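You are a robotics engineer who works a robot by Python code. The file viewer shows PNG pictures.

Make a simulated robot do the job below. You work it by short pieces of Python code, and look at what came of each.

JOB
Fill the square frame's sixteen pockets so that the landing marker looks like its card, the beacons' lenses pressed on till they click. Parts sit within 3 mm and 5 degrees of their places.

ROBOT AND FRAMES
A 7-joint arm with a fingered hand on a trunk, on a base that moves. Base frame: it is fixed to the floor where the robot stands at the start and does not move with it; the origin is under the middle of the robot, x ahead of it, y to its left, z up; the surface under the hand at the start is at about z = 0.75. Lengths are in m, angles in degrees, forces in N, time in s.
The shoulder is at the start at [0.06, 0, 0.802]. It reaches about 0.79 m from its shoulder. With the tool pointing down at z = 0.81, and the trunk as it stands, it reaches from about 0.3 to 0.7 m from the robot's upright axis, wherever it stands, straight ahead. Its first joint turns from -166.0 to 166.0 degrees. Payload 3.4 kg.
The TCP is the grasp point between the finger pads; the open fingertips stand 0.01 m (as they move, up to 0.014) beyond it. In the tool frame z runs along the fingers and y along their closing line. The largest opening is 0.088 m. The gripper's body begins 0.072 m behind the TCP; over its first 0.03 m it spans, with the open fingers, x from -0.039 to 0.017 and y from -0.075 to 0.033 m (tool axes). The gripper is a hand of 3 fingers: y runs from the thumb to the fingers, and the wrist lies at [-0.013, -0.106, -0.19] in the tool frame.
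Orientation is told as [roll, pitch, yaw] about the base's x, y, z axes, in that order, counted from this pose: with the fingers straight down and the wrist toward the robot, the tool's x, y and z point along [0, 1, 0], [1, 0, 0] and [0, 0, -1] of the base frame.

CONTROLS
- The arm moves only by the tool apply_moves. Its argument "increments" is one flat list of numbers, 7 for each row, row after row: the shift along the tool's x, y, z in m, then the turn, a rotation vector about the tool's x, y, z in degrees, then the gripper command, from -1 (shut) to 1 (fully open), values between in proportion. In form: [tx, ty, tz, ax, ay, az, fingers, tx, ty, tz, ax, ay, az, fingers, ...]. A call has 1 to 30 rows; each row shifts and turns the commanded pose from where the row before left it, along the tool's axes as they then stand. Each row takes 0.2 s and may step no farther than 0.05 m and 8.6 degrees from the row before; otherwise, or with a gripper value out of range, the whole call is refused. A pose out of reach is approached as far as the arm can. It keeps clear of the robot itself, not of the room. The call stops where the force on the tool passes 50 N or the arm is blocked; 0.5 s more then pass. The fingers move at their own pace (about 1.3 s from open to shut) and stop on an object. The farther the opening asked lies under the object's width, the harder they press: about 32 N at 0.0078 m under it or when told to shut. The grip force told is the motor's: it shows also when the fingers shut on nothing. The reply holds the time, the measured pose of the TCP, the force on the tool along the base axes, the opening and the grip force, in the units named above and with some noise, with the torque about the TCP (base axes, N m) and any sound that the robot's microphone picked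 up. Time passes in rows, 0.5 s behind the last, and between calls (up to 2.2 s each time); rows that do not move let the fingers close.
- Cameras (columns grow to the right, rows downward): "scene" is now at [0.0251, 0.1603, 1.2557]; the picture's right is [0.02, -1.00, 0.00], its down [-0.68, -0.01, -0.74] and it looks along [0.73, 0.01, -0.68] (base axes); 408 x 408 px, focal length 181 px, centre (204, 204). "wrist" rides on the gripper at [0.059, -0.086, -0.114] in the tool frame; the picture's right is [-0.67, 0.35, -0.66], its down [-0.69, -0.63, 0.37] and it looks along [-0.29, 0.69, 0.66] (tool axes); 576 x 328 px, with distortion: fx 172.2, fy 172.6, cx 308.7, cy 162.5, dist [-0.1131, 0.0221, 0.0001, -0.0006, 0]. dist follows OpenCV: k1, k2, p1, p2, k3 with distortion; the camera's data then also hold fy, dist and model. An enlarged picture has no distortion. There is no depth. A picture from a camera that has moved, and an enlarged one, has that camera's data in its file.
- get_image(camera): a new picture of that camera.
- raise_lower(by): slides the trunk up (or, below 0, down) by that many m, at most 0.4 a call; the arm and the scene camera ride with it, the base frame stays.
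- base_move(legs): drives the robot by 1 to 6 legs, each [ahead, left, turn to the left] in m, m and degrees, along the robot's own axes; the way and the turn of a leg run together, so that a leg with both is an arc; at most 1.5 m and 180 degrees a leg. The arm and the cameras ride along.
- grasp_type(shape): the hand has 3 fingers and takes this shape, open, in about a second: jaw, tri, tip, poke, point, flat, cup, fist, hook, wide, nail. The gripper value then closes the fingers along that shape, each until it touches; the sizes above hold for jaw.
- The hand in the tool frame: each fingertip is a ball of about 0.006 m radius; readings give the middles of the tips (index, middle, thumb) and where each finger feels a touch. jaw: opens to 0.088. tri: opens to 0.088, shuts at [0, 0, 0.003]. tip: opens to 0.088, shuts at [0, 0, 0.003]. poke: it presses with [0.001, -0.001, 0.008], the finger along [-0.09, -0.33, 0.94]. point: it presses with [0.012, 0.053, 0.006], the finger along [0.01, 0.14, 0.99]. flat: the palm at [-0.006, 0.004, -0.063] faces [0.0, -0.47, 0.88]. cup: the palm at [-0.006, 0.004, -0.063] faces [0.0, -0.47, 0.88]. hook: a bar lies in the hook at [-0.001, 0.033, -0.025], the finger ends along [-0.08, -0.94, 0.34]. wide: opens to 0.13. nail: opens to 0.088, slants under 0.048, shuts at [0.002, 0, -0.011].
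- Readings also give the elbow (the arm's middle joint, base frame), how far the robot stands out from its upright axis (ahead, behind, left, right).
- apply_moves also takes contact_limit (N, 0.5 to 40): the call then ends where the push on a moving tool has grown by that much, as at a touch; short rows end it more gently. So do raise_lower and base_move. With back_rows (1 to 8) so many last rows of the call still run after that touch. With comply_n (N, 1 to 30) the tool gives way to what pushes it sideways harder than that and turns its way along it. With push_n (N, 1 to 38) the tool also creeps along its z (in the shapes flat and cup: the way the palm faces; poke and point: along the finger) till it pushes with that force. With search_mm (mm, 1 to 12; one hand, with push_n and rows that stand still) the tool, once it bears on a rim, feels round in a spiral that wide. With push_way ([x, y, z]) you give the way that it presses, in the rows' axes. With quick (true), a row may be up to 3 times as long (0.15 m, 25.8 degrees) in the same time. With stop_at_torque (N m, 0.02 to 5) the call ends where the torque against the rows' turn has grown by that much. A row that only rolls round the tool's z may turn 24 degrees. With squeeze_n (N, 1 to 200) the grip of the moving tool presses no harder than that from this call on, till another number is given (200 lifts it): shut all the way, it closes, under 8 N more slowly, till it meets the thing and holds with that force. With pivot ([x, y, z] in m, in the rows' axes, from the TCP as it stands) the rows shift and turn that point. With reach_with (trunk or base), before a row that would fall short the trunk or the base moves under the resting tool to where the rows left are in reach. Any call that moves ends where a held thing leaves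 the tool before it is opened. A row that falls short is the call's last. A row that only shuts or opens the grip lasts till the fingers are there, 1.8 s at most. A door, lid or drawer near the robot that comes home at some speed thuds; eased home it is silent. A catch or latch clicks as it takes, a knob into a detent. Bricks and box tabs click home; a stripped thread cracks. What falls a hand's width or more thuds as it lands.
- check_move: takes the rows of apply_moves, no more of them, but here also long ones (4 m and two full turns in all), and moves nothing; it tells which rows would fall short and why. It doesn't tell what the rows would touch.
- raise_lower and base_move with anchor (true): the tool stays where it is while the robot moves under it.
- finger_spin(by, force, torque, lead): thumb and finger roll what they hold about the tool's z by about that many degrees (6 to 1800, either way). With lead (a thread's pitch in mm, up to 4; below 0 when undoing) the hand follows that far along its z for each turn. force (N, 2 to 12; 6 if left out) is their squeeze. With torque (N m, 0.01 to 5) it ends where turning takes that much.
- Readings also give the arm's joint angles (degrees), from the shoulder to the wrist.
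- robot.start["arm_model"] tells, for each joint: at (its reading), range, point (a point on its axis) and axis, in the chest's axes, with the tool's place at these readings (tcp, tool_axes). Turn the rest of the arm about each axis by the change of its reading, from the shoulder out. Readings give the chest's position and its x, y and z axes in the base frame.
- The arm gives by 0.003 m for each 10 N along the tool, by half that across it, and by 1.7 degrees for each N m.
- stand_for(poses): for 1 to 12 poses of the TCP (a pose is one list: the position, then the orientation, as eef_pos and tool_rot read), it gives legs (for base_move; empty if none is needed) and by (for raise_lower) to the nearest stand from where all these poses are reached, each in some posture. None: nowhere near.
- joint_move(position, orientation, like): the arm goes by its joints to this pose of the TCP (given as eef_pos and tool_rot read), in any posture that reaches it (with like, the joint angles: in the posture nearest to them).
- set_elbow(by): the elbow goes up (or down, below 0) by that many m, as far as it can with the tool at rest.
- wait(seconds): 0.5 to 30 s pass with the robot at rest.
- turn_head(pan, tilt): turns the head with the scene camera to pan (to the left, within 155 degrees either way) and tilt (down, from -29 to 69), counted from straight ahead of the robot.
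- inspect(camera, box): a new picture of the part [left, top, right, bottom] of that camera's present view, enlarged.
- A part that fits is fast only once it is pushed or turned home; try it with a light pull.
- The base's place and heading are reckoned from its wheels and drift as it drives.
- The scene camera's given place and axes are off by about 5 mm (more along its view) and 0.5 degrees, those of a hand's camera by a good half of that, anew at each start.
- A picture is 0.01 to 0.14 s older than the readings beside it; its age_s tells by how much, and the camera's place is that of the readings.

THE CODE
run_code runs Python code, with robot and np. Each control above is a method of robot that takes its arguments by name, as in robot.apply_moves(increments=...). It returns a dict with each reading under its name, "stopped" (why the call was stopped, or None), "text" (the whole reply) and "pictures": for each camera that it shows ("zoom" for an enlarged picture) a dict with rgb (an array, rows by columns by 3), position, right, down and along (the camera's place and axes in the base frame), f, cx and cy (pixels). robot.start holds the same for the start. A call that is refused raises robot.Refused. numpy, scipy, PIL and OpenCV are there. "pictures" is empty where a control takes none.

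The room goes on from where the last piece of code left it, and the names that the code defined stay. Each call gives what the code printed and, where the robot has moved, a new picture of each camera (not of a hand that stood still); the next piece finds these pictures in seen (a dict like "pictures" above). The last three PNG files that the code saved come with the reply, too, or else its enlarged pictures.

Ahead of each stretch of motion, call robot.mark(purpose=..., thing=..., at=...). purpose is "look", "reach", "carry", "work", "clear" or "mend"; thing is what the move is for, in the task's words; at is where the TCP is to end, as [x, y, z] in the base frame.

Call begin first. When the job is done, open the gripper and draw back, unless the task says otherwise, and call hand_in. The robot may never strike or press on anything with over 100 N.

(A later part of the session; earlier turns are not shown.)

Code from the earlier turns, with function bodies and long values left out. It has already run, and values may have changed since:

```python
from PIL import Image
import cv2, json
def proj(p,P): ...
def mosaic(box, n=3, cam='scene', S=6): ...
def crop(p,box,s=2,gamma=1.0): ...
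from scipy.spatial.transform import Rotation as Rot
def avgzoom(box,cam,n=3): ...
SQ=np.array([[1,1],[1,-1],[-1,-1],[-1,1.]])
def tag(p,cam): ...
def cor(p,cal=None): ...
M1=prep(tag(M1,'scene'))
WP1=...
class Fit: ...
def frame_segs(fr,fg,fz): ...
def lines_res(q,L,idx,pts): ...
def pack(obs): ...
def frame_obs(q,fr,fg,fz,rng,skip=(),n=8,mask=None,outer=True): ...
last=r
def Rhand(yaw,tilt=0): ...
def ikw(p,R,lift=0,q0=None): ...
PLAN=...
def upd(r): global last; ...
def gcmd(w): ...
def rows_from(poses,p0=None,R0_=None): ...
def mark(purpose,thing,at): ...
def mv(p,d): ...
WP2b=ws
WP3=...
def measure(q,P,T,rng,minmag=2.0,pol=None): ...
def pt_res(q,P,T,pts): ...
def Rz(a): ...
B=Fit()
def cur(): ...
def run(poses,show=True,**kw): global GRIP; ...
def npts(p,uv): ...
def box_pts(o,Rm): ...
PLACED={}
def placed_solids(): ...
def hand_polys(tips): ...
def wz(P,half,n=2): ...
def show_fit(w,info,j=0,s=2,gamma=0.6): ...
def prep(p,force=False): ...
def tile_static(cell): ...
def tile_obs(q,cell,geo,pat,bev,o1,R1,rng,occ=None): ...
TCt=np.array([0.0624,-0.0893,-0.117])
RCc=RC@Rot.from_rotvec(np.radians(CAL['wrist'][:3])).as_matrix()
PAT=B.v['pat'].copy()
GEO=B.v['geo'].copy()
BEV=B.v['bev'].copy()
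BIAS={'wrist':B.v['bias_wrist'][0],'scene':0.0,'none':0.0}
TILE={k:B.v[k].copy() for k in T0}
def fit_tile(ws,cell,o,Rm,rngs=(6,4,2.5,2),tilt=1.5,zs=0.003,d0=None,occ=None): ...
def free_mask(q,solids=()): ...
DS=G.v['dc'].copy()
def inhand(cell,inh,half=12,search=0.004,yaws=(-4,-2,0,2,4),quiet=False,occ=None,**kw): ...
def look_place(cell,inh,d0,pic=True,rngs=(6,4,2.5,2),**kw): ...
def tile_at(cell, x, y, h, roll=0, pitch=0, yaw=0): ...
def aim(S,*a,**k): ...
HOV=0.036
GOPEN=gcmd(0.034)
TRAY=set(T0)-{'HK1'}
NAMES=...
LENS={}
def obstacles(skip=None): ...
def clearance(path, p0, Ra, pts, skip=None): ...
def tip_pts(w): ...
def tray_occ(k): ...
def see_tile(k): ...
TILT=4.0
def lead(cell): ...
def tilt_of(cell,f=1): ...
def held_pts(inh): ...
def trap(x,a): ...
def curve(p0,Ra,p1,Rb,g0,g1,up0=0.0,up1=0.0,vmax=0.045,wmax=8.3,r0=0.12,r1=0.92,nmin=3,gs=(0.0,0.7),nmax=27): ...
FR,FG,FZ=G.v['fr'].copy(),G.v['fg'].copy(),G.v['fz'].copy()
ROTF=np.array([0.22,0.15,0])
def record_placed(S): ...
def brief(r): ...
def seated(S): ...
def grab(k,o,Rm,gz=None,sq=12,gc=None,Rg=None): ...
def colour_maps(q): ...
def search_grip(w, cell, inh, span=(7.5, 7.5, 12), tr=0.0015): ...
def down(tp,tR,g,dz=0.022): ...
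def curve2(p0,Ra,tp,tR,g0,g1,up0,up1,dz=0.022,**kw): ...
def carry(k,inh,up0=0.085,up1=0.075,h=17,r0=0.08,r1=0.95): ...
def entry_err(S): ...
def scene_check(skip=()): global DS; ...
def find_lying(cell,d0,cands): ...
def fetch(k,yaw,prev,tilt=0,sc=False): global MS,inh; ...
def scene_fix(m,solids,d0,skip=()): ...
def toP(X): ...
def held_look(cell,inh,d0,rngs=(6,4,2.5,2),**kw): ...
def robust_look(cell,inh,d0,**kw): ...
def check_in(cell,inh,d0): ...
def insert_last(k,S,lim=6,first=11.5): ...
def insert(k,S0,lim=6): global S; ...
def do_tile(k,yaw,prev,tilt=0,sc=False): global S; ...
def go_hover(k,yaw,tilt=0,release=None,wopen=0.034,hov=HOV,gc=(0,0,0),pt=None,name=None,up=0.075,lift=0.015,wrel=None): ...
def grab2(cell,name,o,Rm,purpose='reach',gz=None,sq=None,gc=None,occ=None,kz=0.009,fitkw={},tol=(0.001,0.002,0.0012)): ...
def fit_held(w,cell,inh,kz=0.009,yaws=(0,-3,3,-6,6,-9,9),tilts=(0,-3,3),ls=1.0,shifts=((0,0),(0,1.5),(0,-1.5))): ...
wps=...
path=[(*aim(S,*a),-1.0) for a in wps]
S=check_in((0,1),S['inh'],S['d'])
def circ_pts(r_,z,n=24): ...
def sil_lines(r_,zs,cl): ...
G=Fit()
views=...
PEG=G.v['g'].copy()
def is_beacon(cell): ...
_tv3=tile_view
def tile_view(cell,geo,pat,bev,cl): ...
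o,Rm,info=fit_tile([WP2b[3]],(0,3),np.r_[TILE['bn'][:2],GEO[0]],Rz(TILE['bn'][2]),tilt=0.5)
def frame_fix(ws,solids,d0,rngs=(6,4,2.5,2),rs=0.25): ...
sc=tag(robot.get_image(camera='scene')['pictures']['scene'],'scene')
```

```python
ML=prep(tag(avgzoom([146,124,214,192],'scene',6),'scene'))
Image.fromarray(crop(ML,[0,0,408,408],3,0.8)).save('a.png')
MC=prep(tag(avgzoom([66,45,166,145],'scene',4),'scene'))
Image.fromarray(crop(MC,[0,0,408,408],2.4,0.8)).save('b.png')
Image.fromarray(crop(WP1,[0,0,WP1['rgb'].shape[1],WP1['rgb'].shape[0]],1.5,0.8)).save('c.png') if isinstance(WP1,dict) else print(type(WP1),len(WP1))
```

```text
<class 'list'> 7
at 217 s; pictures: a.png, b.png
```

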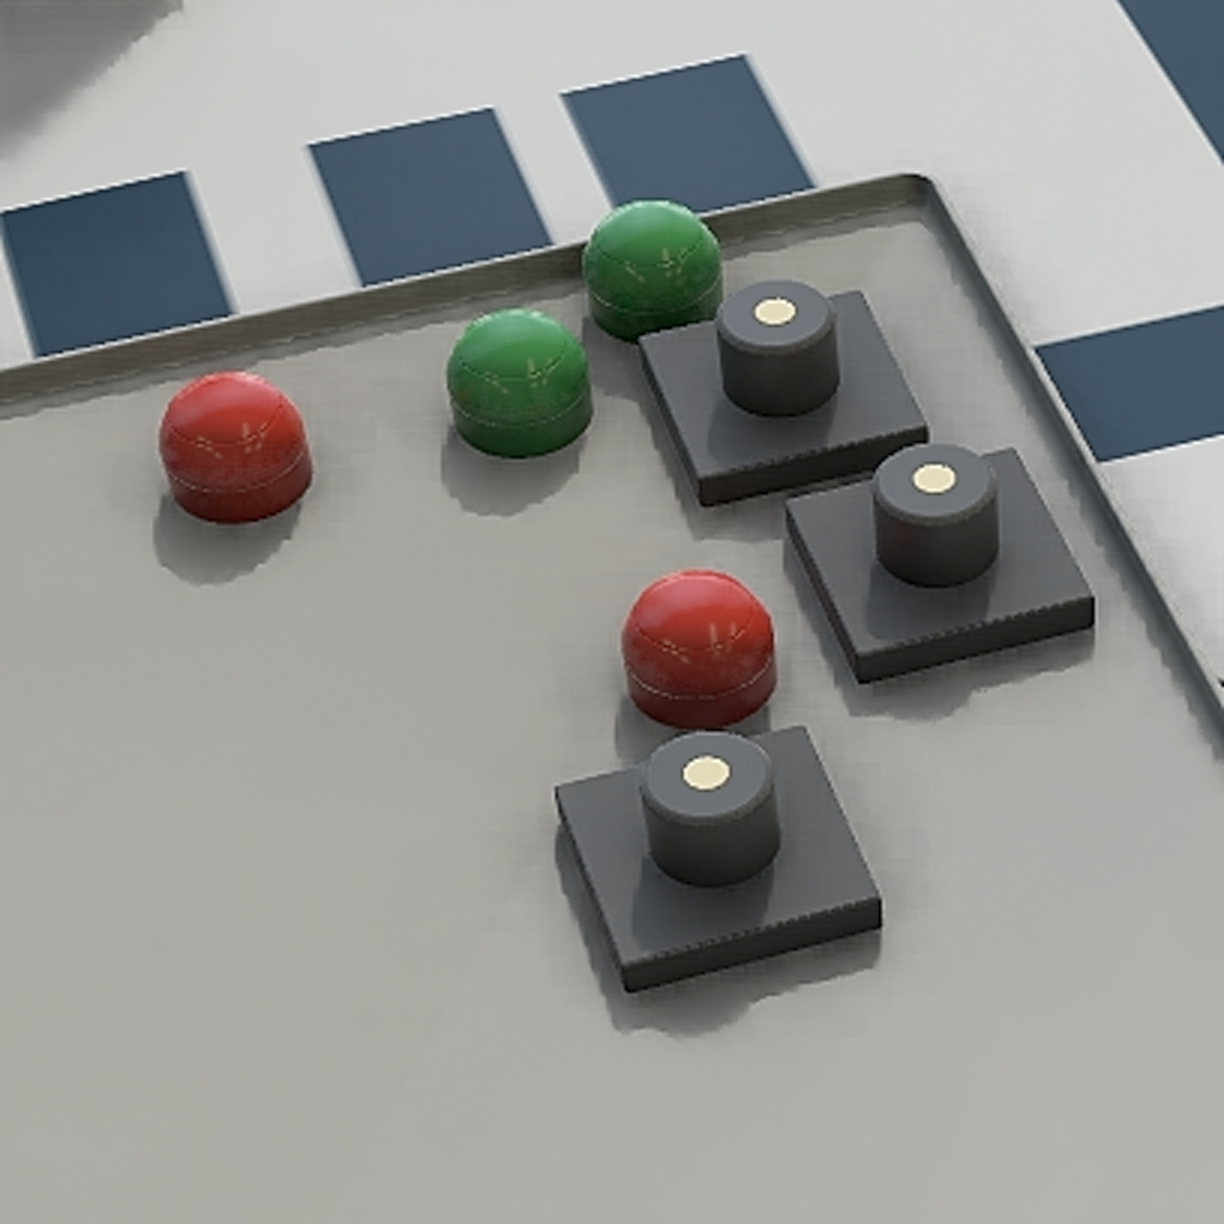

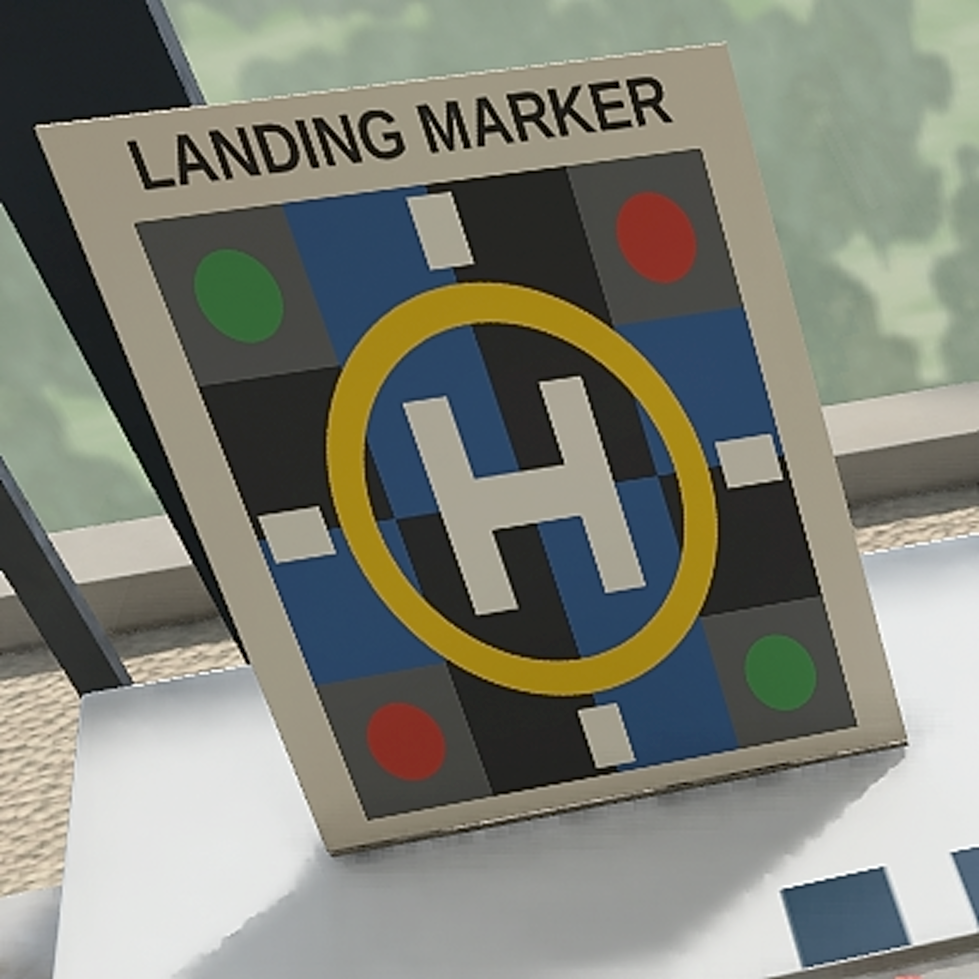

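```python
assert seated(S); record_placed(S)
TILE['bf1'][2]-=90; TILE['bf2'][2]-=90
PLAN['bf1']=((0,0),0); PLAN['bf2']=((3,0),0)
GCB=np.array([-0.002,-0.001,0.]); GZB=0.016; KZB=0.012; HOVB=0.045; WB=0.048; SQB=12
r=go_hover('bn',55,0,release='blue edge tile',gc=GCB,wopen=0.07,hov=HOVB,up=0.085); assert not r['stopped']
r=upd(robot.grasp_type(shape='jaw')); GRIP=1.0; brief(r); print(last['fingertips'])
o,Rm,info=see_tile('bn')
m=prep(tag(mosaic([226,130,362,266],n=1),'scene')); Image.fromarray(crop(m,[0,0,816,620],1.5,0.7)).save('z2.png')
```

```text
rows 18 clearance (np.float64(0.0102), (1, 1), 3) every row is in reach
t 222.3 F [0.6, 0.4, -0.1] w 0.0709 gf 0.1 q [17.0, -19.9, 23.0, 134.8, 41.8, 36.6, -55.6] chest [0.2742, 0.0181, 0.8461]
    at [0.592  0.2554 0.8039] miss mm [-2.63  0.38 -2.81] deg [-0.22  0.11  0.12]
t 223.2 F [-1.3, 0.6, -0.6] w 0.0812 gf 0.0 q [17.0, -20.0, 23.0, 134.8, 41.8, 36.6, -55.6] chest [0.2742, 0.0181, 0.8461]
[[0.0049, 0.049, 0.002], [-0.0085, 0.0437, 0.004], [0.0008, -0.0505, 0.0007]]
tile [0.5966 0.2534 0.7611] [5.0000e-02 5.0000e-01 1.1028e+02] in tool [-0.0047  0.0012  0.043 ] turn vs guess [ 0.33 -0.39 -0.23] res 0.21 88 score 0.84 [0.1  0.12 0.11 0.09 0.06 0.16]
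   vs map mm [ 0.87  0.4  -0.62]
at 223 s; pictures: scene, wrist, z1.png, z2.png
```

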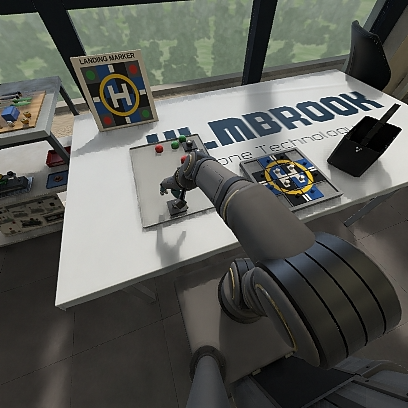

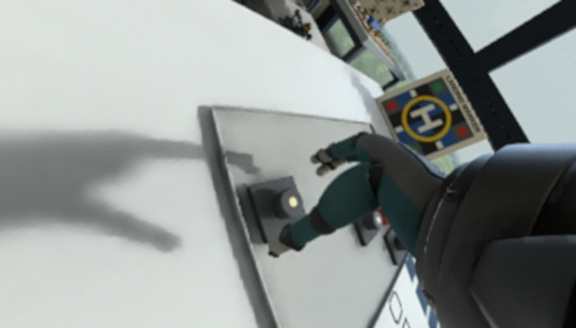

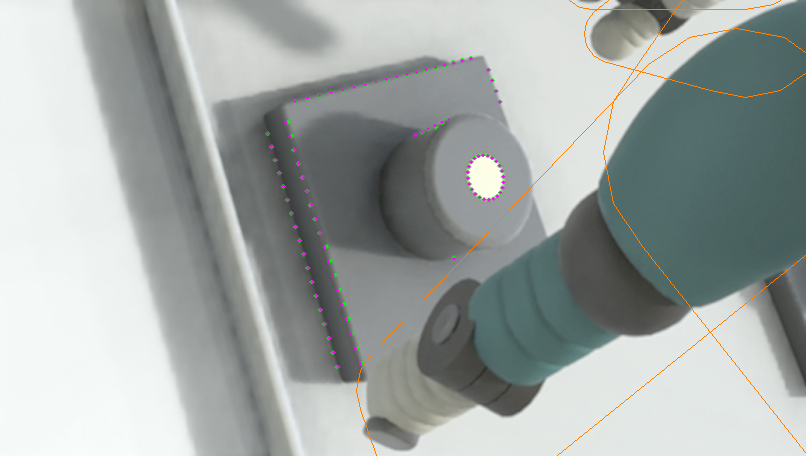

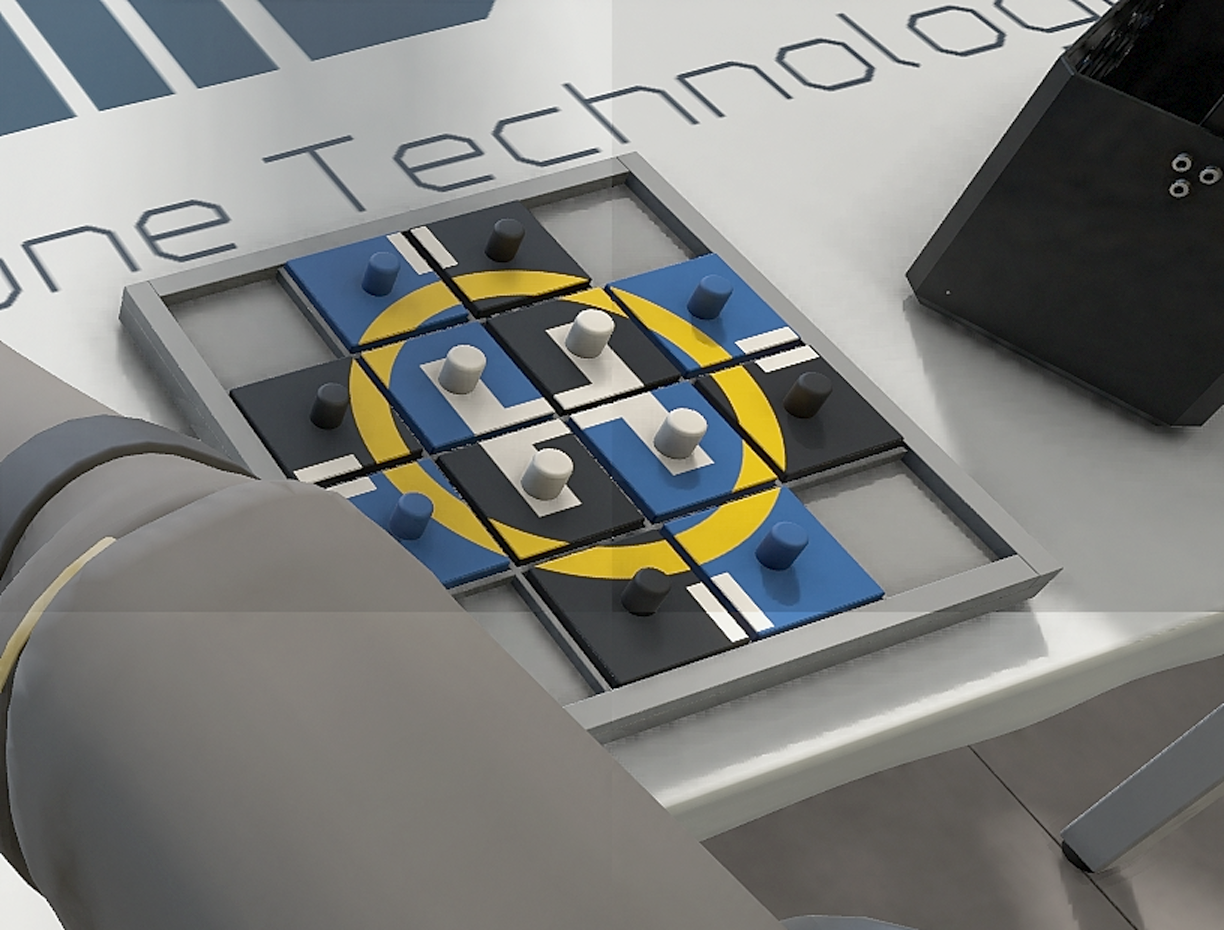

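```python
GRIP=gcmd(WB)
inh=grab2(PLAN['bn'][0],NAMES['bn'],o,Rm,gz=GZB,sq=SQB,gc=GCB,occ=tray_occ('bn'),kz=KZB,tol=(0.0015,0.002,0.0015))
print(last['touch'],last['width'],last['gripper_force'])
```

```text
t 224.4 F [-0.4, 0.8, 0.8] w 0.0462 gf 0.0 q [15.5, -15.8, 22.3, 136.8, 44.5, 31.2, -59.9] chest [0.2742, 0.0181, 0.8461]
    at [0.5965 0.2552 0.7781] miss mm [ 0.99 -0.3   0.55] deg [-0.02 -0.1   0.06]
tile [0.5961 0.2533 0.7603] [6.0000e-02 2.2000e-01 1.1048e+02] in tool [-0.0007 -0.0018  0.0178] turn vs guess [-0.15  0.24 -0.21] res 0.27 70 score 0.71 [0.11 0.15 0.11 0.08 0.05 0.15]
knob off by mm [ 1.24 -0.78  1.81]
t 226.1 F [-0.3, 0.0, 0.7] w 0.022 gf 8.6 q [15.5, -15.6, 22.2, 136.9, 44.7, 31.0, -60.3] chest [0.2742, 0.0181, 0.8461]
    touch: [[0.0047, 0.0139, 0.0033], [-0.0083, 0.0129, 0.0035], [-0.0005, -0.0145, 0.0026]]
    at [0.5963 0.2552 0.7783] miss mm [-0.21 -0.03  1.48] deg [0.03 0.   0.01]
gripped: knob in tool [-0.0006 -0.0005  0.0046] change [ 0.4   0.77 -0.21  0.27  1.09 -1.4 ] score 0.69 [[0.0055, 0.0158, 0.004], [-0.0088, 0.0167, 0.0025], [-0.0001, -0.0194, 0.0025]]
[[0.0047, 0.0139, 0.0033], [-0.0083, 0.0129, 0.0035], [-0.0005, -0.0145, 0.0026]] 0.022 8.6
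at 226 s; pictures: scene, wrist, z1.png
```

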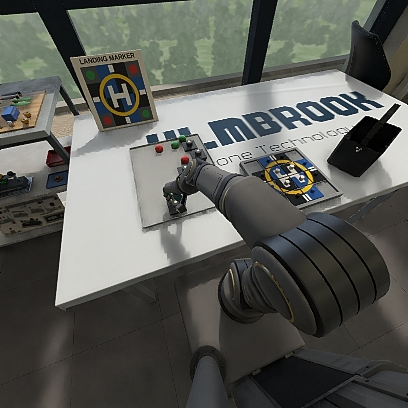

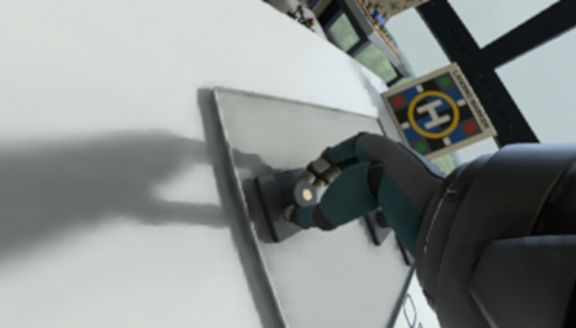

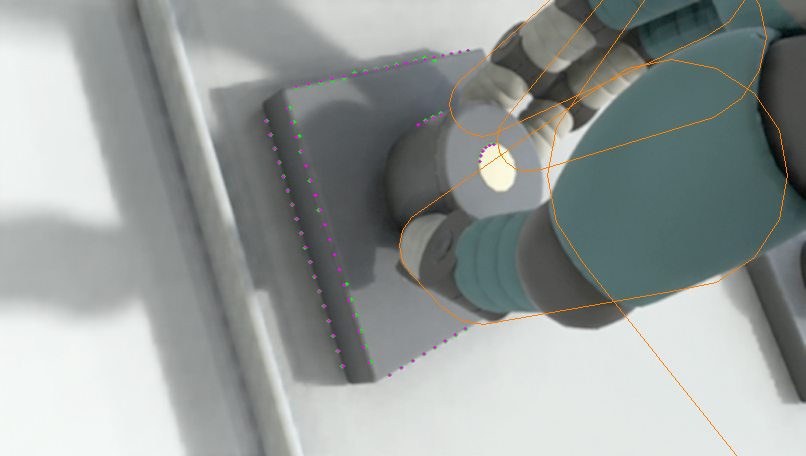

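```python
pt2,Rt2=cur(); w=wz(box_pts(pt2+Rt2@inh[0],Rt2@inh[1]),12)
Image.fromarray(crop(w,[0,0,w['rgb'].shape[1],w['rgb'].shape[0]],2,0.7)).save('a.png'); print(w['rgb'].shape)
WG=w; TIPS0=np.array(last['fingertips'])
```

```text
(326, 576, 3)
at 226 s; pictures: a.png
```

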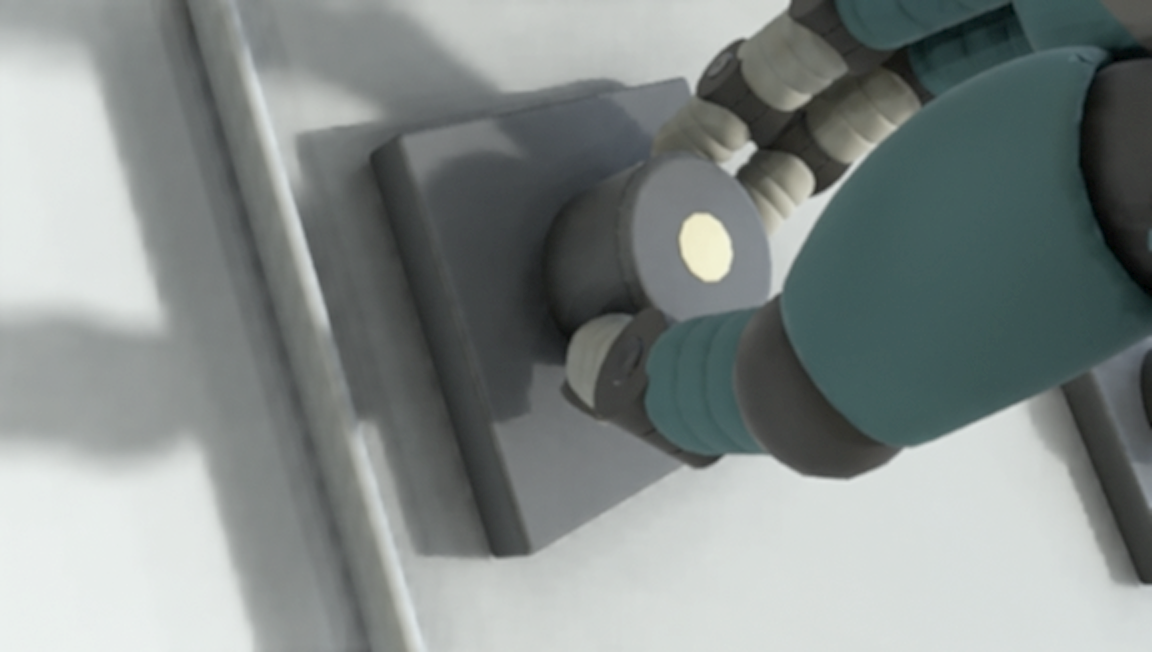

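```python
_hp_old=hand_polys
JP=[(2,npts(WG,np.array([(556,388),(565,345),(590,316),(650,304),(755,305),(785,290),(905,447),(845,482),(700,470),(590,422)])/2)),
    (None,npts(WG,np.array([(778,300),(800,240),(860,160),(960,80),(1080,42),(1400,0),(1400,340),(905,448),(820,390)])/2)),
    (0,npts(WG,np.array([(648,152),(662,122),(695,95),(700,65),(790,5),(900,-80),(1000,-20),(750,150),(720,165)])/2)),
    (1,npts(WG,np.array([(735,175),(760,145),(880,65),(1000,0),(1040,60),(925,105),(815,200),(772,238)])/2))]
def _pn(P): c=RCc.T@(np.array(P)-TCt); return c[:2]/c[2]
def hand_polys(tips):
    old=_hp_old(tips)
    if last.get('shape')!='jaw' or last['width']>0.05: return old
    out=[]
    for j,pl in JP:
        sh=0 if j is None else _pn(tips[j])-_pn(TIPS0[j])
        if j is None: out.append(pl.astype(np.float32)); continue
        # the shift fades toward the hand
        dd=np.linalg.norm(pl-_pn(TIPS0[j]),axis=1); f=np.clip(1-dd/0.6,0.3,1)[:,None]; out.append((pl+sh*f).astype(np.float32))
    t=np.linspace(0,2*np.pi,16,endpoint=False); cir=np.stack([np.cos(t),np.sin(t)],1)
    fx=lambda u,v,r:(np.array([u-308.7,v-162.5])+r*cir)/172.2
    out.append(cv2.convexHull(np.vstack([fx(420,200,55),fx(700,200,150),fx(480,330,50),fx(385,165,25)]).astype(np.float32))[:,0])
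    return out
w=wz(box_pts(pt2+Rt2@inh[0],Rt2@inh[1]),12); o1,R1,info=fit_held(w,(0,3),inh,kz=KZB,tilts=(0,)); inh2=(Rt2.T@(o1-pt2),Rt2.T@R1)
print(inh[0].round(4),inh2[0].round(4),info['d'].round(2),info['score'],info['res'],info['n'],info['sd'].round(2),o1.round(4),Rot.from_matrix(R1).as_euler('xyz',degrees=True).round(2))
Image.fromarray(show_fit(w,info,0,2)).save('a.png')
```

```text
[-0.0005 -0.0006  0.0166] [-0.0005 -0.0007  0.0165] [-0.23 -0.28  0.1   0.07 -0.08 -0.14] 0.7592246560579854 0.1438700909365134 84 [0.22 0.2  0.11 0.06 0.08 0.14] [0.5963 0.2543 0.7618] [ 4.8000e-01 -9.0000e-02  1.1059e+02]
at 226 s; pictures: a.png
```

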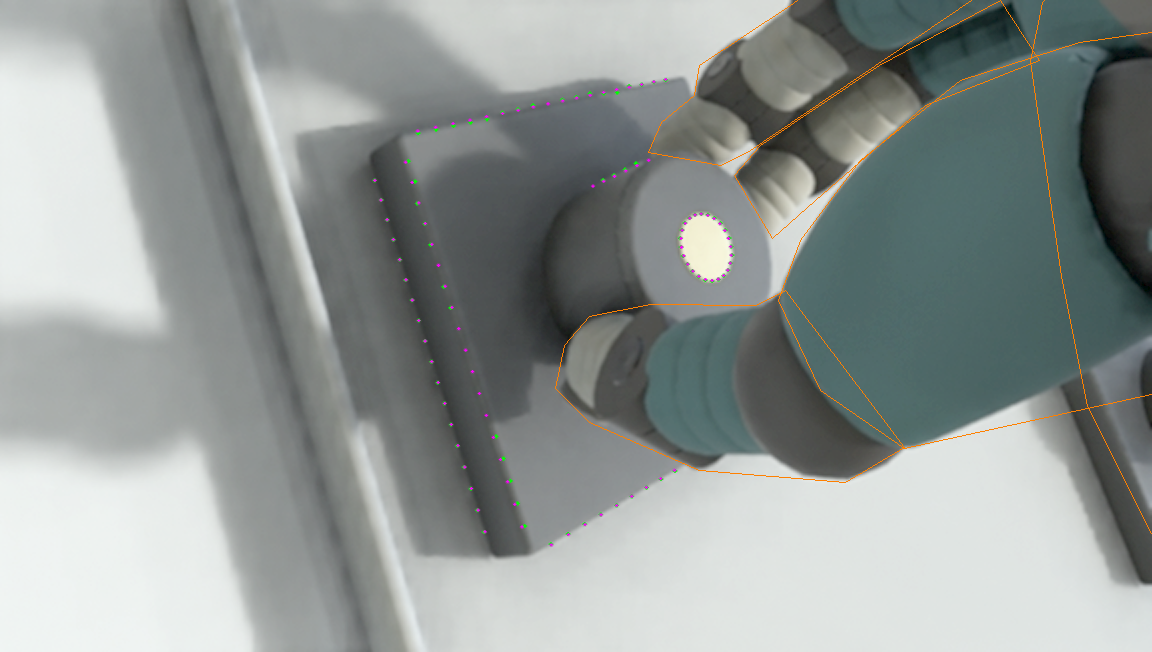

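```python
inh=inh2
r=carry('bn',inh,up0=0.09,up1=0.08); assert not r['stopped']
S=held_look((0,3),inh,np.r_[ROTF,0,0,0],rngs=(9,6,4,2.5,2),kz=KZB)
print(entry_err(S))
```

```text
rows 22 clearance (np.float64(0.0223), (0, 2), 16) every row is in reach hand [ -1.5   5.4 -35. ]
t 230.8 F [0.0, -0.2, -1.2] w 0.0216 gf 11.8 q [44.8, 37.8, -2.9, 64.1, -5.7, 47.4, 11.4] chest [0.2748, 0.0176, 0.8465]
    touch: [[0.0043, 0.0137, 0.0028], [-0.0079, 0.0131, 0.0032], [0.0015, -0.0139, 0.003]]
    at [ 0.8563 -0.2212  0.8011] miss mm [ 1.59  0.41 -3.6 ] deg [ 0.28  0.14 -0.1 ]
held: in tool [-0.0003  0.      0.0156] change [ 0.34 -1.7   2.21  0.49  0.74 -0.83] res 0.15 80 score 0.75
  frame fix [ 0.13  0.12 -0.02 -0.16 -1.82  0.26] res 0.16 443
  underside vs pocket mm [-1.21  0.2  14.19] deg [ 3.59  5.83 -2.2 ] corner heights [13.   9.3 15.4 19.1]
[ 0.89409496 -1.89739765]
at 231 s; pictures: scene, wrist, w1.png
```

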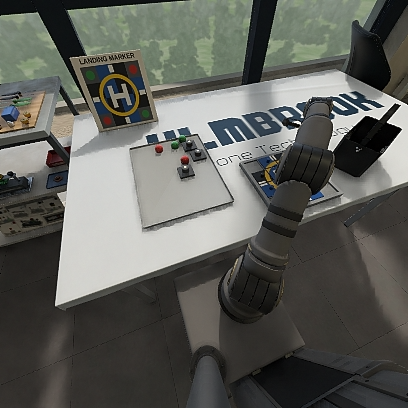

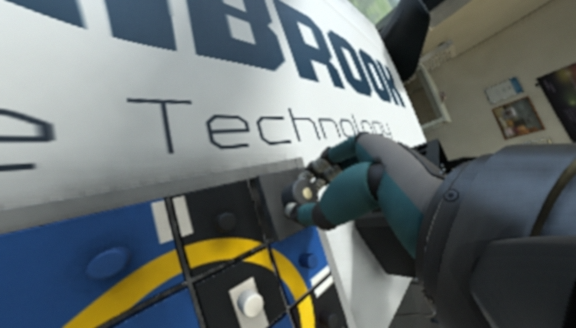

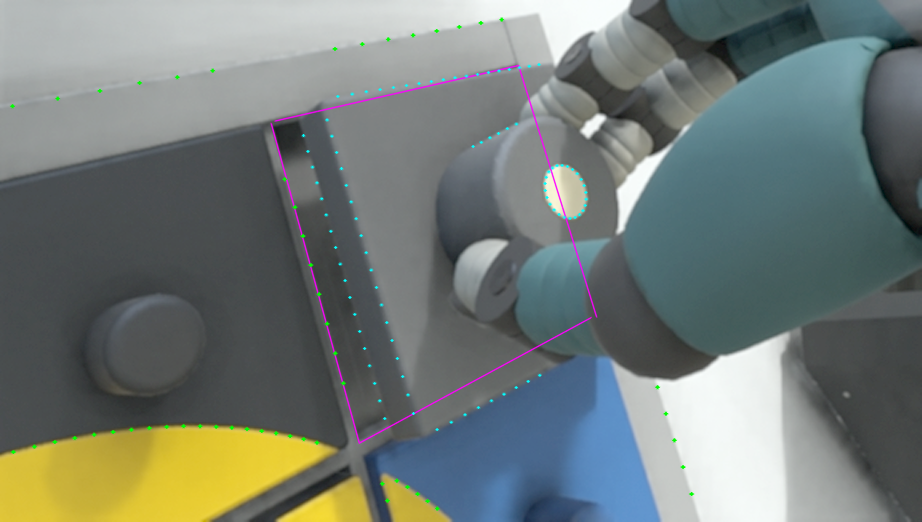

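```python
S=insert('bn',S); print('SEATED' if seated(S) else 'NOT SEATED')
```

```text
t 231.7 F [0.1, -0.8, 0.0] w 0.0216 gf 12.5 q [47.2, 36.1, -0.8, 67.0, -3.3, 44.9, 7.6] chest [0.2748, 0.0175, 0.8465]
    touch: [[0.0034, 0.0147, 0.0037], [-0.0076, 0.0133, 0.0035], [0.0013, -0.0138, 0.0021]]
    at [ 0.8527 -0.2219  0.801 ] miss mm [-1.44 -1.83  1.05] deg [ 0.02 -0.24  0.06]
held: in tool [-0.0005  0.0001  0.0156] change [-0.25 -0.37  0.   -0.14  0.03 -0.01] res 0.13 89 score 0.87
  frame fix [ 0.13  0.14 -0.08  0.82 -0.33  0.69] res 0.13 464
  underside vs pocket mm [-2.83  1.67 14.44] deg [ 3.52  3.93 -0.  ] corner heights [14.2 10.5 14.7 18.3]
t 234.4 F [0.3, -0.9, -0.8] w 0.0202 gf 11.9 q [46.9, 32.9, -1.2, 76.3, -3.5, 33.6, 8.5] chest [0.2747, 0.0175, 0.8465]
    touch: [[0.0041, 0.014, 0.0047], [-0.0085, 0.0131, 0.003], [-0.0004, -0.0151, 0.0026]]
    at [ 0.8532 -0.222   0.7877] miss mm [-1.22 -0.08 -0.14] deg [-0.15  0.3  -0.25]
held: in tool [-0.0007 -0.0001  0.0156] change [ 0.09  0.17 -0.62 -0.16 -0.2  -0.01] res 0.05 48 score 0.98
  frame fix [ 0.34 -0.29 -0.02  0.1  -0.32 -0.06] res 0.18 388
  underside vs pocket mm [-0.41  0.29  0.25] deg [ 0.17 -0.23  0.42] corner heights [0.5 0.3 0.  0.2]
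SEATED
at 234 s; pictures: scene, wrist, w1.png
```

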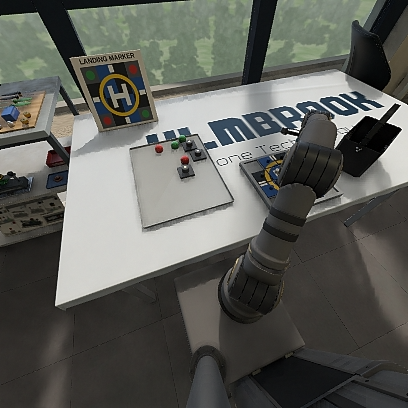

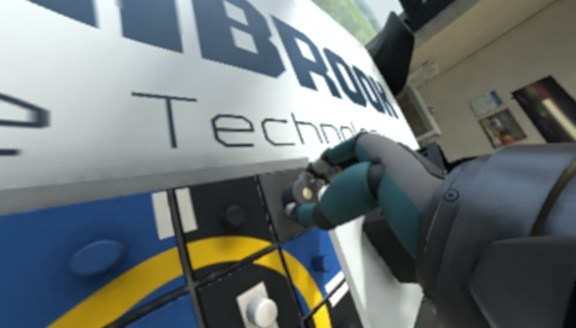

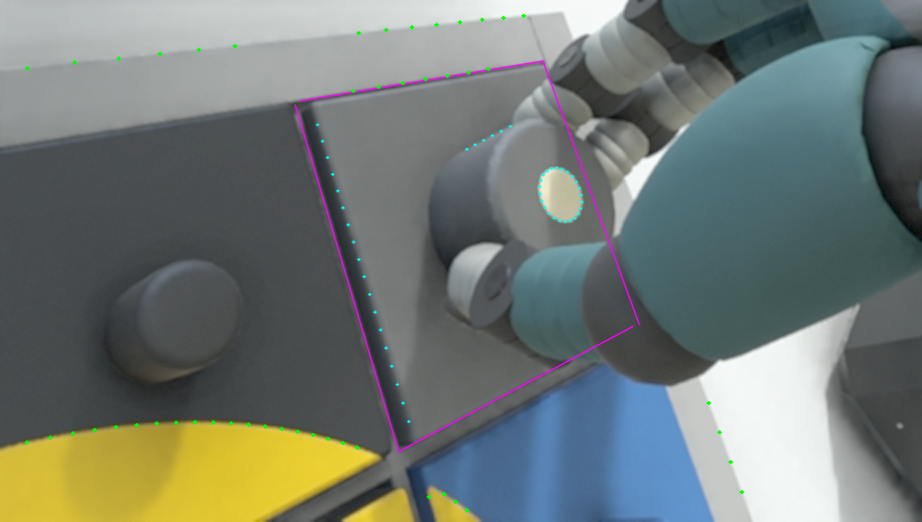

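```python
def fetch_b(k,yaw,tilt=0,sc=False):
    global inh,MS
    assert seated(S); record_placed(S)
    r=go_hover(k,yaw,tilt,release='beacon base',gc=GCB,wopen=WB,hov=HOVB,up=0.09,lift=0.022,wrel=WB); assert not r['stopped']
    if sc: MS=scene_check()
    o,Rm,info=see_tile(k); assert info['score']>0.6 and np.linalg.norm(o[:2]-TILE[k][:2])<0.005
    inh=grab2(PLAN[k][0],NAMES[k],o,Rm,gz=GZB-0.0005,sq=SQB,gc=GCB+[0.0005,0,0],occ=tray_occ(k),kz=KZB,tol=(0.0018,0.0022,0.002))
    print(last['touch'],last['width'],last['gripper_force']); assert last['gripper_force']>3 and 0.017<last['width']<0.03
    r=carry(k,inh,up0=0.09,up1=0.08,h=18.5); assert not r['stopped']
    S1=held_look(PLAN[k][0],inh,np.r_[ROTF,0,0,0],rngs=(9,6,4,2.5,2),kz=KZB); print(entry_err(S1)); return S1
S=fetch_b('bm',50)
```

```text
rows 19 clearance (np.float64(0.0095), (0, 3), 2) every row is in reach
t 240.6 F [0.5, -0.1, -0.2] w 0.0472 gf 0.1 q [33.2, 15.3, 32.4, 100.7, 19.3, 35.8, -46.2] chest [0.2745, 0.018, 0.8465]
    at [0.7668 0.2349 0.8072] miss mm [-0.11  0.12  0.53] deg [ 0.04 -0.33  0.19]
tile [0.7682 0.2328 0.7619] [8.0000e-02 1.0000e-02 1.1028e+02] in tool [-0.0023 -0.0009  0.0453] turn vs guess [ 0.08  0.03 -0.11] res 0.14 98 score 0.79 [0.1  0.11 0.11 0.08 0.04 0.13]
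   vs map mm [0.42 0.04 0.19]
t 241.6 F [-0.3, 1.2, -0.2] w 0.0472 gf 0.0 q [36.1, 18.3, 36.0, 103.1, 17.4, 31.3, -46.5] chest [0.2746, 0.0181, 0.8457]
    at [0.7665 0.2355 0.779 ] miss mm [-1.2   1.01  1.13] deg [0.07 0.14 0.04]
tile [0.7673 0.2343 0.7604] [  0.27  -0.14 110.52] in tool [-0.0014 -0.0005  0.0186] turn vs guess [ 0.08  0.22 -0.25] res 0.17 93 score 0.74 [0.1  0.11 0.11 0.08 0.04 0.11]
knob off by mm [0.05 0.61 3.14]
t 243.3 F [0.4, 0.0, 0.4] w 0.0252 gf 9.2 q [35.9, 18.8, 35.9, 103.1, 17.2, 30.8, -46.5] chest [0.2746, 0.0181, 0.8457]
    touch: [[0.0044, 0.0145, 0.003], [-0.0071, 0.0142, 0.0028], [-0.0003, -0.0136, 0.0024]]
    at [0.7675 0.2349 0.7771] miss mm [ 1.02 -0.6   0.3 ] deg [-0.02 -0.12  0.02]
gripped: knob in tool [-0.0008  0.0009  0.0032] change [ 0.37  0.3   1.76 -0.51  1.52 -1.56] score 0.8 [[0.005, 0.0176, 0.0031], [-0.0088, 0.0176, 0.0024], [-0.0004, -0.018, 0.0027]]
[[0.0044, 0.0145, 0.003], [-0.0071, 0.0142, 0.0028], [-0.0003, -0.0136, 0.0024]] 0.0252 9.2
rows 21 clearance (np.float64(0.0117), 'R2', 0) every row is in reach hand [  4.7   0.5 -37.8]
t 247.9 F [0.0, -0.3, -0.6] w 0.0236 gf 12.2 q [70.6, 9.9, -0.1, 105.6, 21.7, 30.8, -25.6] chest [0.2744, 0.0175, 0.8457]
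    touch: [[0.0041, 0.0155, 0.0031], [-0.0082, 0.0136, 0.003], [-0.0001, -0.0139, 0.0018]]
    at [ 0.6713 -0.2894  0.8042] miss mm [-2.26 -1.27 -0.86] deg [ 0.01 -0.39 -0.25]
held: in tool [-0.001   0.0003  0.0147] change [ 0.3  -0.75  1.51 -0.24 -0.4  -0.43] res 0.16 89 score 0.85
  frame fix [ 0.56 -0.11  0.2   0.01 -3.04  0.31] res 0.13 452
  underside vs pocket mm [-0.97  0.2  17.51] deg [ 4.33 -3.79 -1.56] corner heights [21.8 17.2 13.2 17.8]
[-3.07149274 -1.89875635]
at 248 s; pictures: scene, wrist, z1.png, w1.png
```

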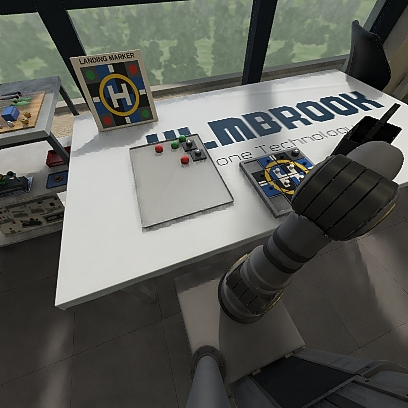

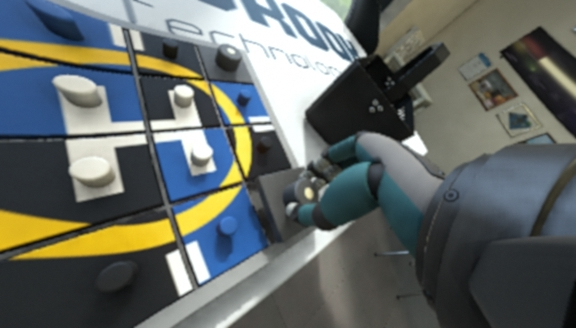

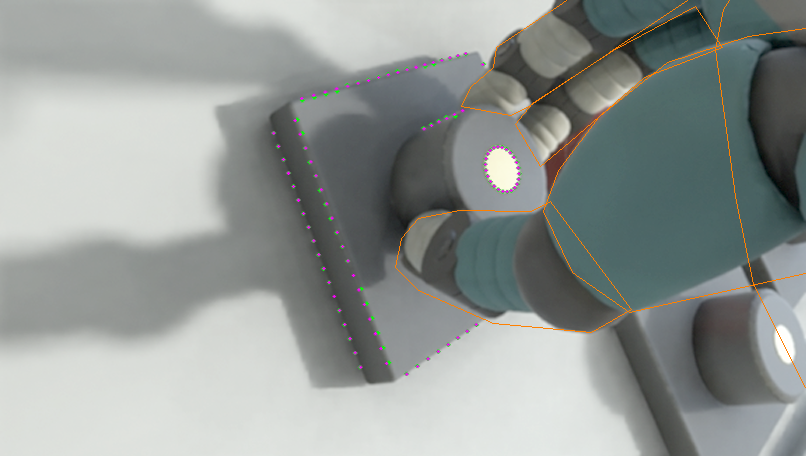

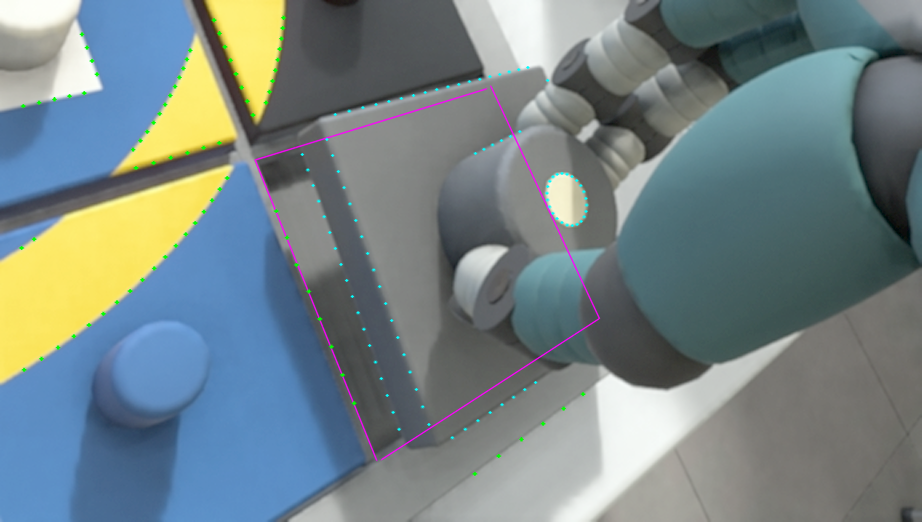

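```python
S=insert('bm',S); print('SEATED' if seated(S) else 'NOT SEATED')
```

```text
t 248.7 F [0.6, -0.2, -0.4] w 0.0236 gf 11.8 q [70.8, 9.9, 0.5, 106.6, 23.0, 29.9, -28.1] chest [0.2744, 0.0175, 0.8457]
    touch: [[0.0034, 0.015, 0.0035], [-0.0078, 0.0146, 0.0036], [-0.0002, -0.0138, 0.0016]]
    at [ 0.6746 -0.2866  0.8   ] miss mm [ 1.19 -0.11  0.35] deg [-0.27  0.43  0.03]
held: in tool [-0.001   0.0004  0.0148] change [-0.19  0.06 -0.27 -0.02  0.06  0.06] res 0.13 89 score 0.9
  frame fix [ 0.54 -0.33  0.13 -1.94 -2.01 -0.81] res 0.14 450
  underside vs pocket mm [ 1.92  2.79 12.33] deg [ 3.65 -3.86  0.24] corner heights [16.3 12.4  8.4 12.2]
t 251.2 F [-0.3, -1.2, -0.7] w 0.0237 gf 11.4 q [66.7, 10.0, -1.3, 108.7, 15.0, 24.8, -22.4] chest [0.2744, 0.0175, 0.8457]
    touch: [[0.0041, 0.0139, 0.0035], [-0.0081, 0.0138, 0.0031], [0.0002, -0.0138, 0.0021]]
    at [ 0.6744 -0.2872  0.7879] miss mm [-0.02  1.31 -0.97] deg [0.31 0.07 0.41]
held: in tool [-0.0009  0.0001  0.0149] change [-0.07  0.65  0.17  0.06 -0.29  0.12] res 0.05 49 score 0.99
  frame fix [ 0.41 -0.05  0.12 -0.24 -2.67  0.21] res 0.12 383
  underside vs pocket mm [ 0.52 -0.17  1.08] deg [ 0.58 -0.34  0.24] corner heights [1.6 1.  0.6 1.2]
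SEATED
at 251 s; pictures: scene, wrist, w1.png
```

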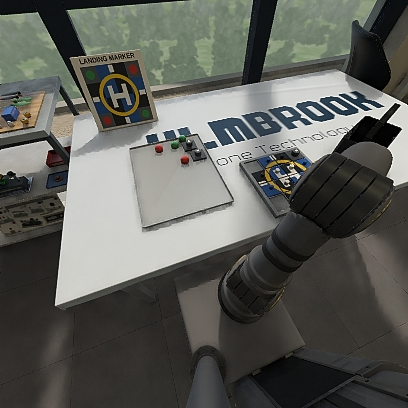

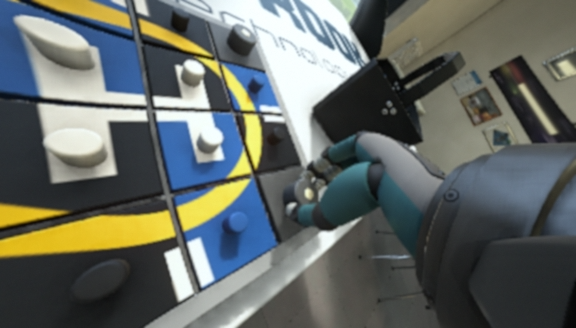

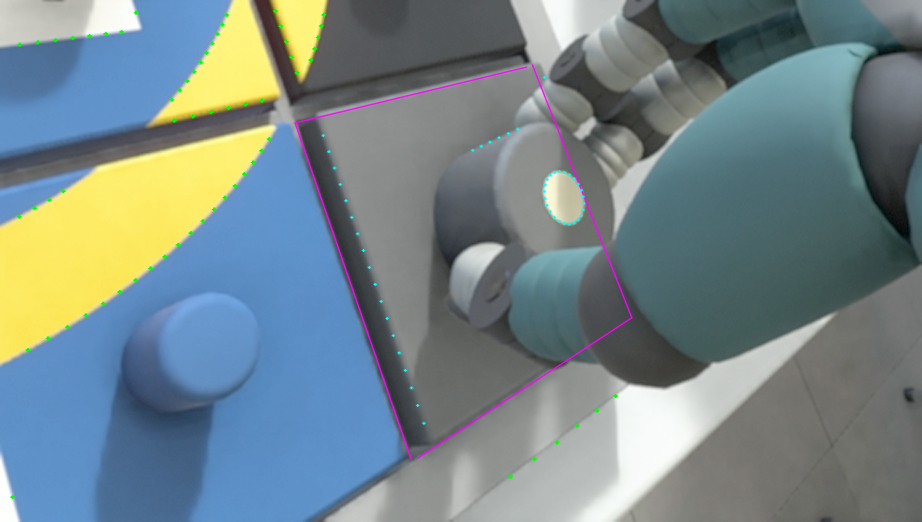

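```python
p0,Ra=cur()
for yaw,tilt in ((-10,0),(-10,3),(0,0)):
    Rg=Rhand(yaw,tilt); tp=np.r_[TILE['bf1'][:2],GEO[0]+0.014]
    path=curve2(p0,Ra,tp,Rg,0,0,0.09,0.07)
    print(yaw,tilt,robot.check_move(increments=rows_from(path,p0,Ra))['text'][:300]); print(ikw(tp,Rg,0.045))
```

```text
-10 0 every row is in reach
fingertips at the last pose, as now bent (base frame): [[0.95, 0.228, 0.775], [0.948, 0.215, 0.775], [0.915, 0.23, 0.775]]
(array([-7.40181605e-01,  5.12684695e+01, -6.73359540e-19,  5.64584926e+01,
       -2.75664101e+01,  4.30024232e+01,  4.70099462e+01]), np.float64(2.248017110264618e-13))
-10 3 every row is in reach
fingertips at the last pose, as now bent (base frame): [[0.951, 0.229, 0.775], [0.948, 0.215, 0.775], [0.915, 0.23, 0.774]]
(array([-1.30162674e+00,  4.91624611e+01, -3.02453513e-13,  6.11902323e+01,
       -3.29174243e+01,  3.90555110e+01,  5.23549139e+01]), np.float64(2.9878765226320206e-12))
0 0 every row is in reach
fingertips at the last pose, as now bent (base frame): [[0.95, 0.232, 0.775], [0.95, 0.218, 0.775], [0.915, 0.227, 0.776]]
(array([ 1.17065232e+00,  4.94392340e+01, -4.93656446e-14,  5.96162166e+01,
       -1.96068871e+01,  3.72292134e+01,  3.17327653e+01]), np.float64(8.526298323957752e-13))
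at 251 s; pictures: scene, wrist
```

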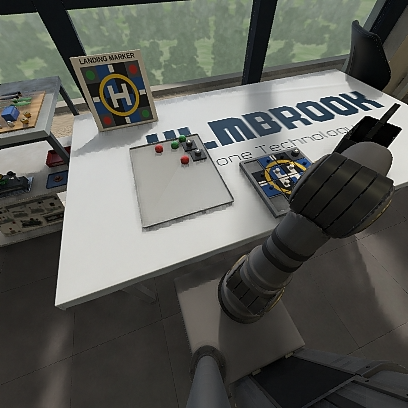

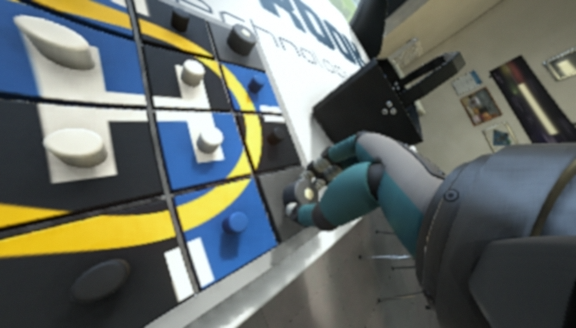

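```python
assert seated(S); record_placed(S)
k='bf1'
r=go_hover(k,-10,0,release='beacon base',gc=GCB,wopen=WB,hov=HOVB,up=0.09,lift=0.022,wrel=WB); assert not r['stopped']
o,Rm,info=see_tile(k)
def lens_box(xy,z0=0.7515):
    return np.vstack([circ_pts(0.018,z,12)[0] for z in (0,0.027)])+np.r_[xy,z0]
LV1={n:wz(lens_box(xy),6,3) for n,xy in LENS.items()}
ims=[cv2.resize(crop(v,[0,0,v['rgb'].shape[1],v['rgb'].shape[0]],1,0.8),None,fx=1.1,fy=1.1) for v in LV1.values()]
H=max(i.shape[0] for i in ims); W=max(i.shape[1] for i in ims); out=np.zeros((2*H,2*W,3),np.uint8)
for j,i in enumerate(ims): out[(j//2)*H:(j//2)*H+i.shape[0],(j%2)*W:(j%2)*W+i.shape[1]]=i
Image.fromarray(out).save('a.png')
```

```text
rows 22 clearance (np.float64(0.0086), (3, 3), 2) every row is in reach
t 258.1 F [0.1, -0.2, -1.0] w 0.0463 gf 0.0 q [8.0, 51.3, 21.0, 44.7, -42.5, 57.9, 46.3] chest [0.2744, 0.0171, 0.847]
    at [0.9353 0.227  0.8053] miss mm [ 2.72 -2.58 -1.33] deg [-0.04 -0.38 -0.43]
tile [0.9304 0.2262 0.7613] [ 0.05  0.3  19.26] in tool [-0.0016 -0.005   0.044 ] turn vs guess [ 0.28 -0.1   0.07] res 0.12 101 score 0.86 [0.1  0.07 0.07 0.05 0.05 0.1 ]
   vs map mm [-0.83 -1.5  -0.35]
at 258 s; pictures: scene, wrist, z1.png, a.png
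```

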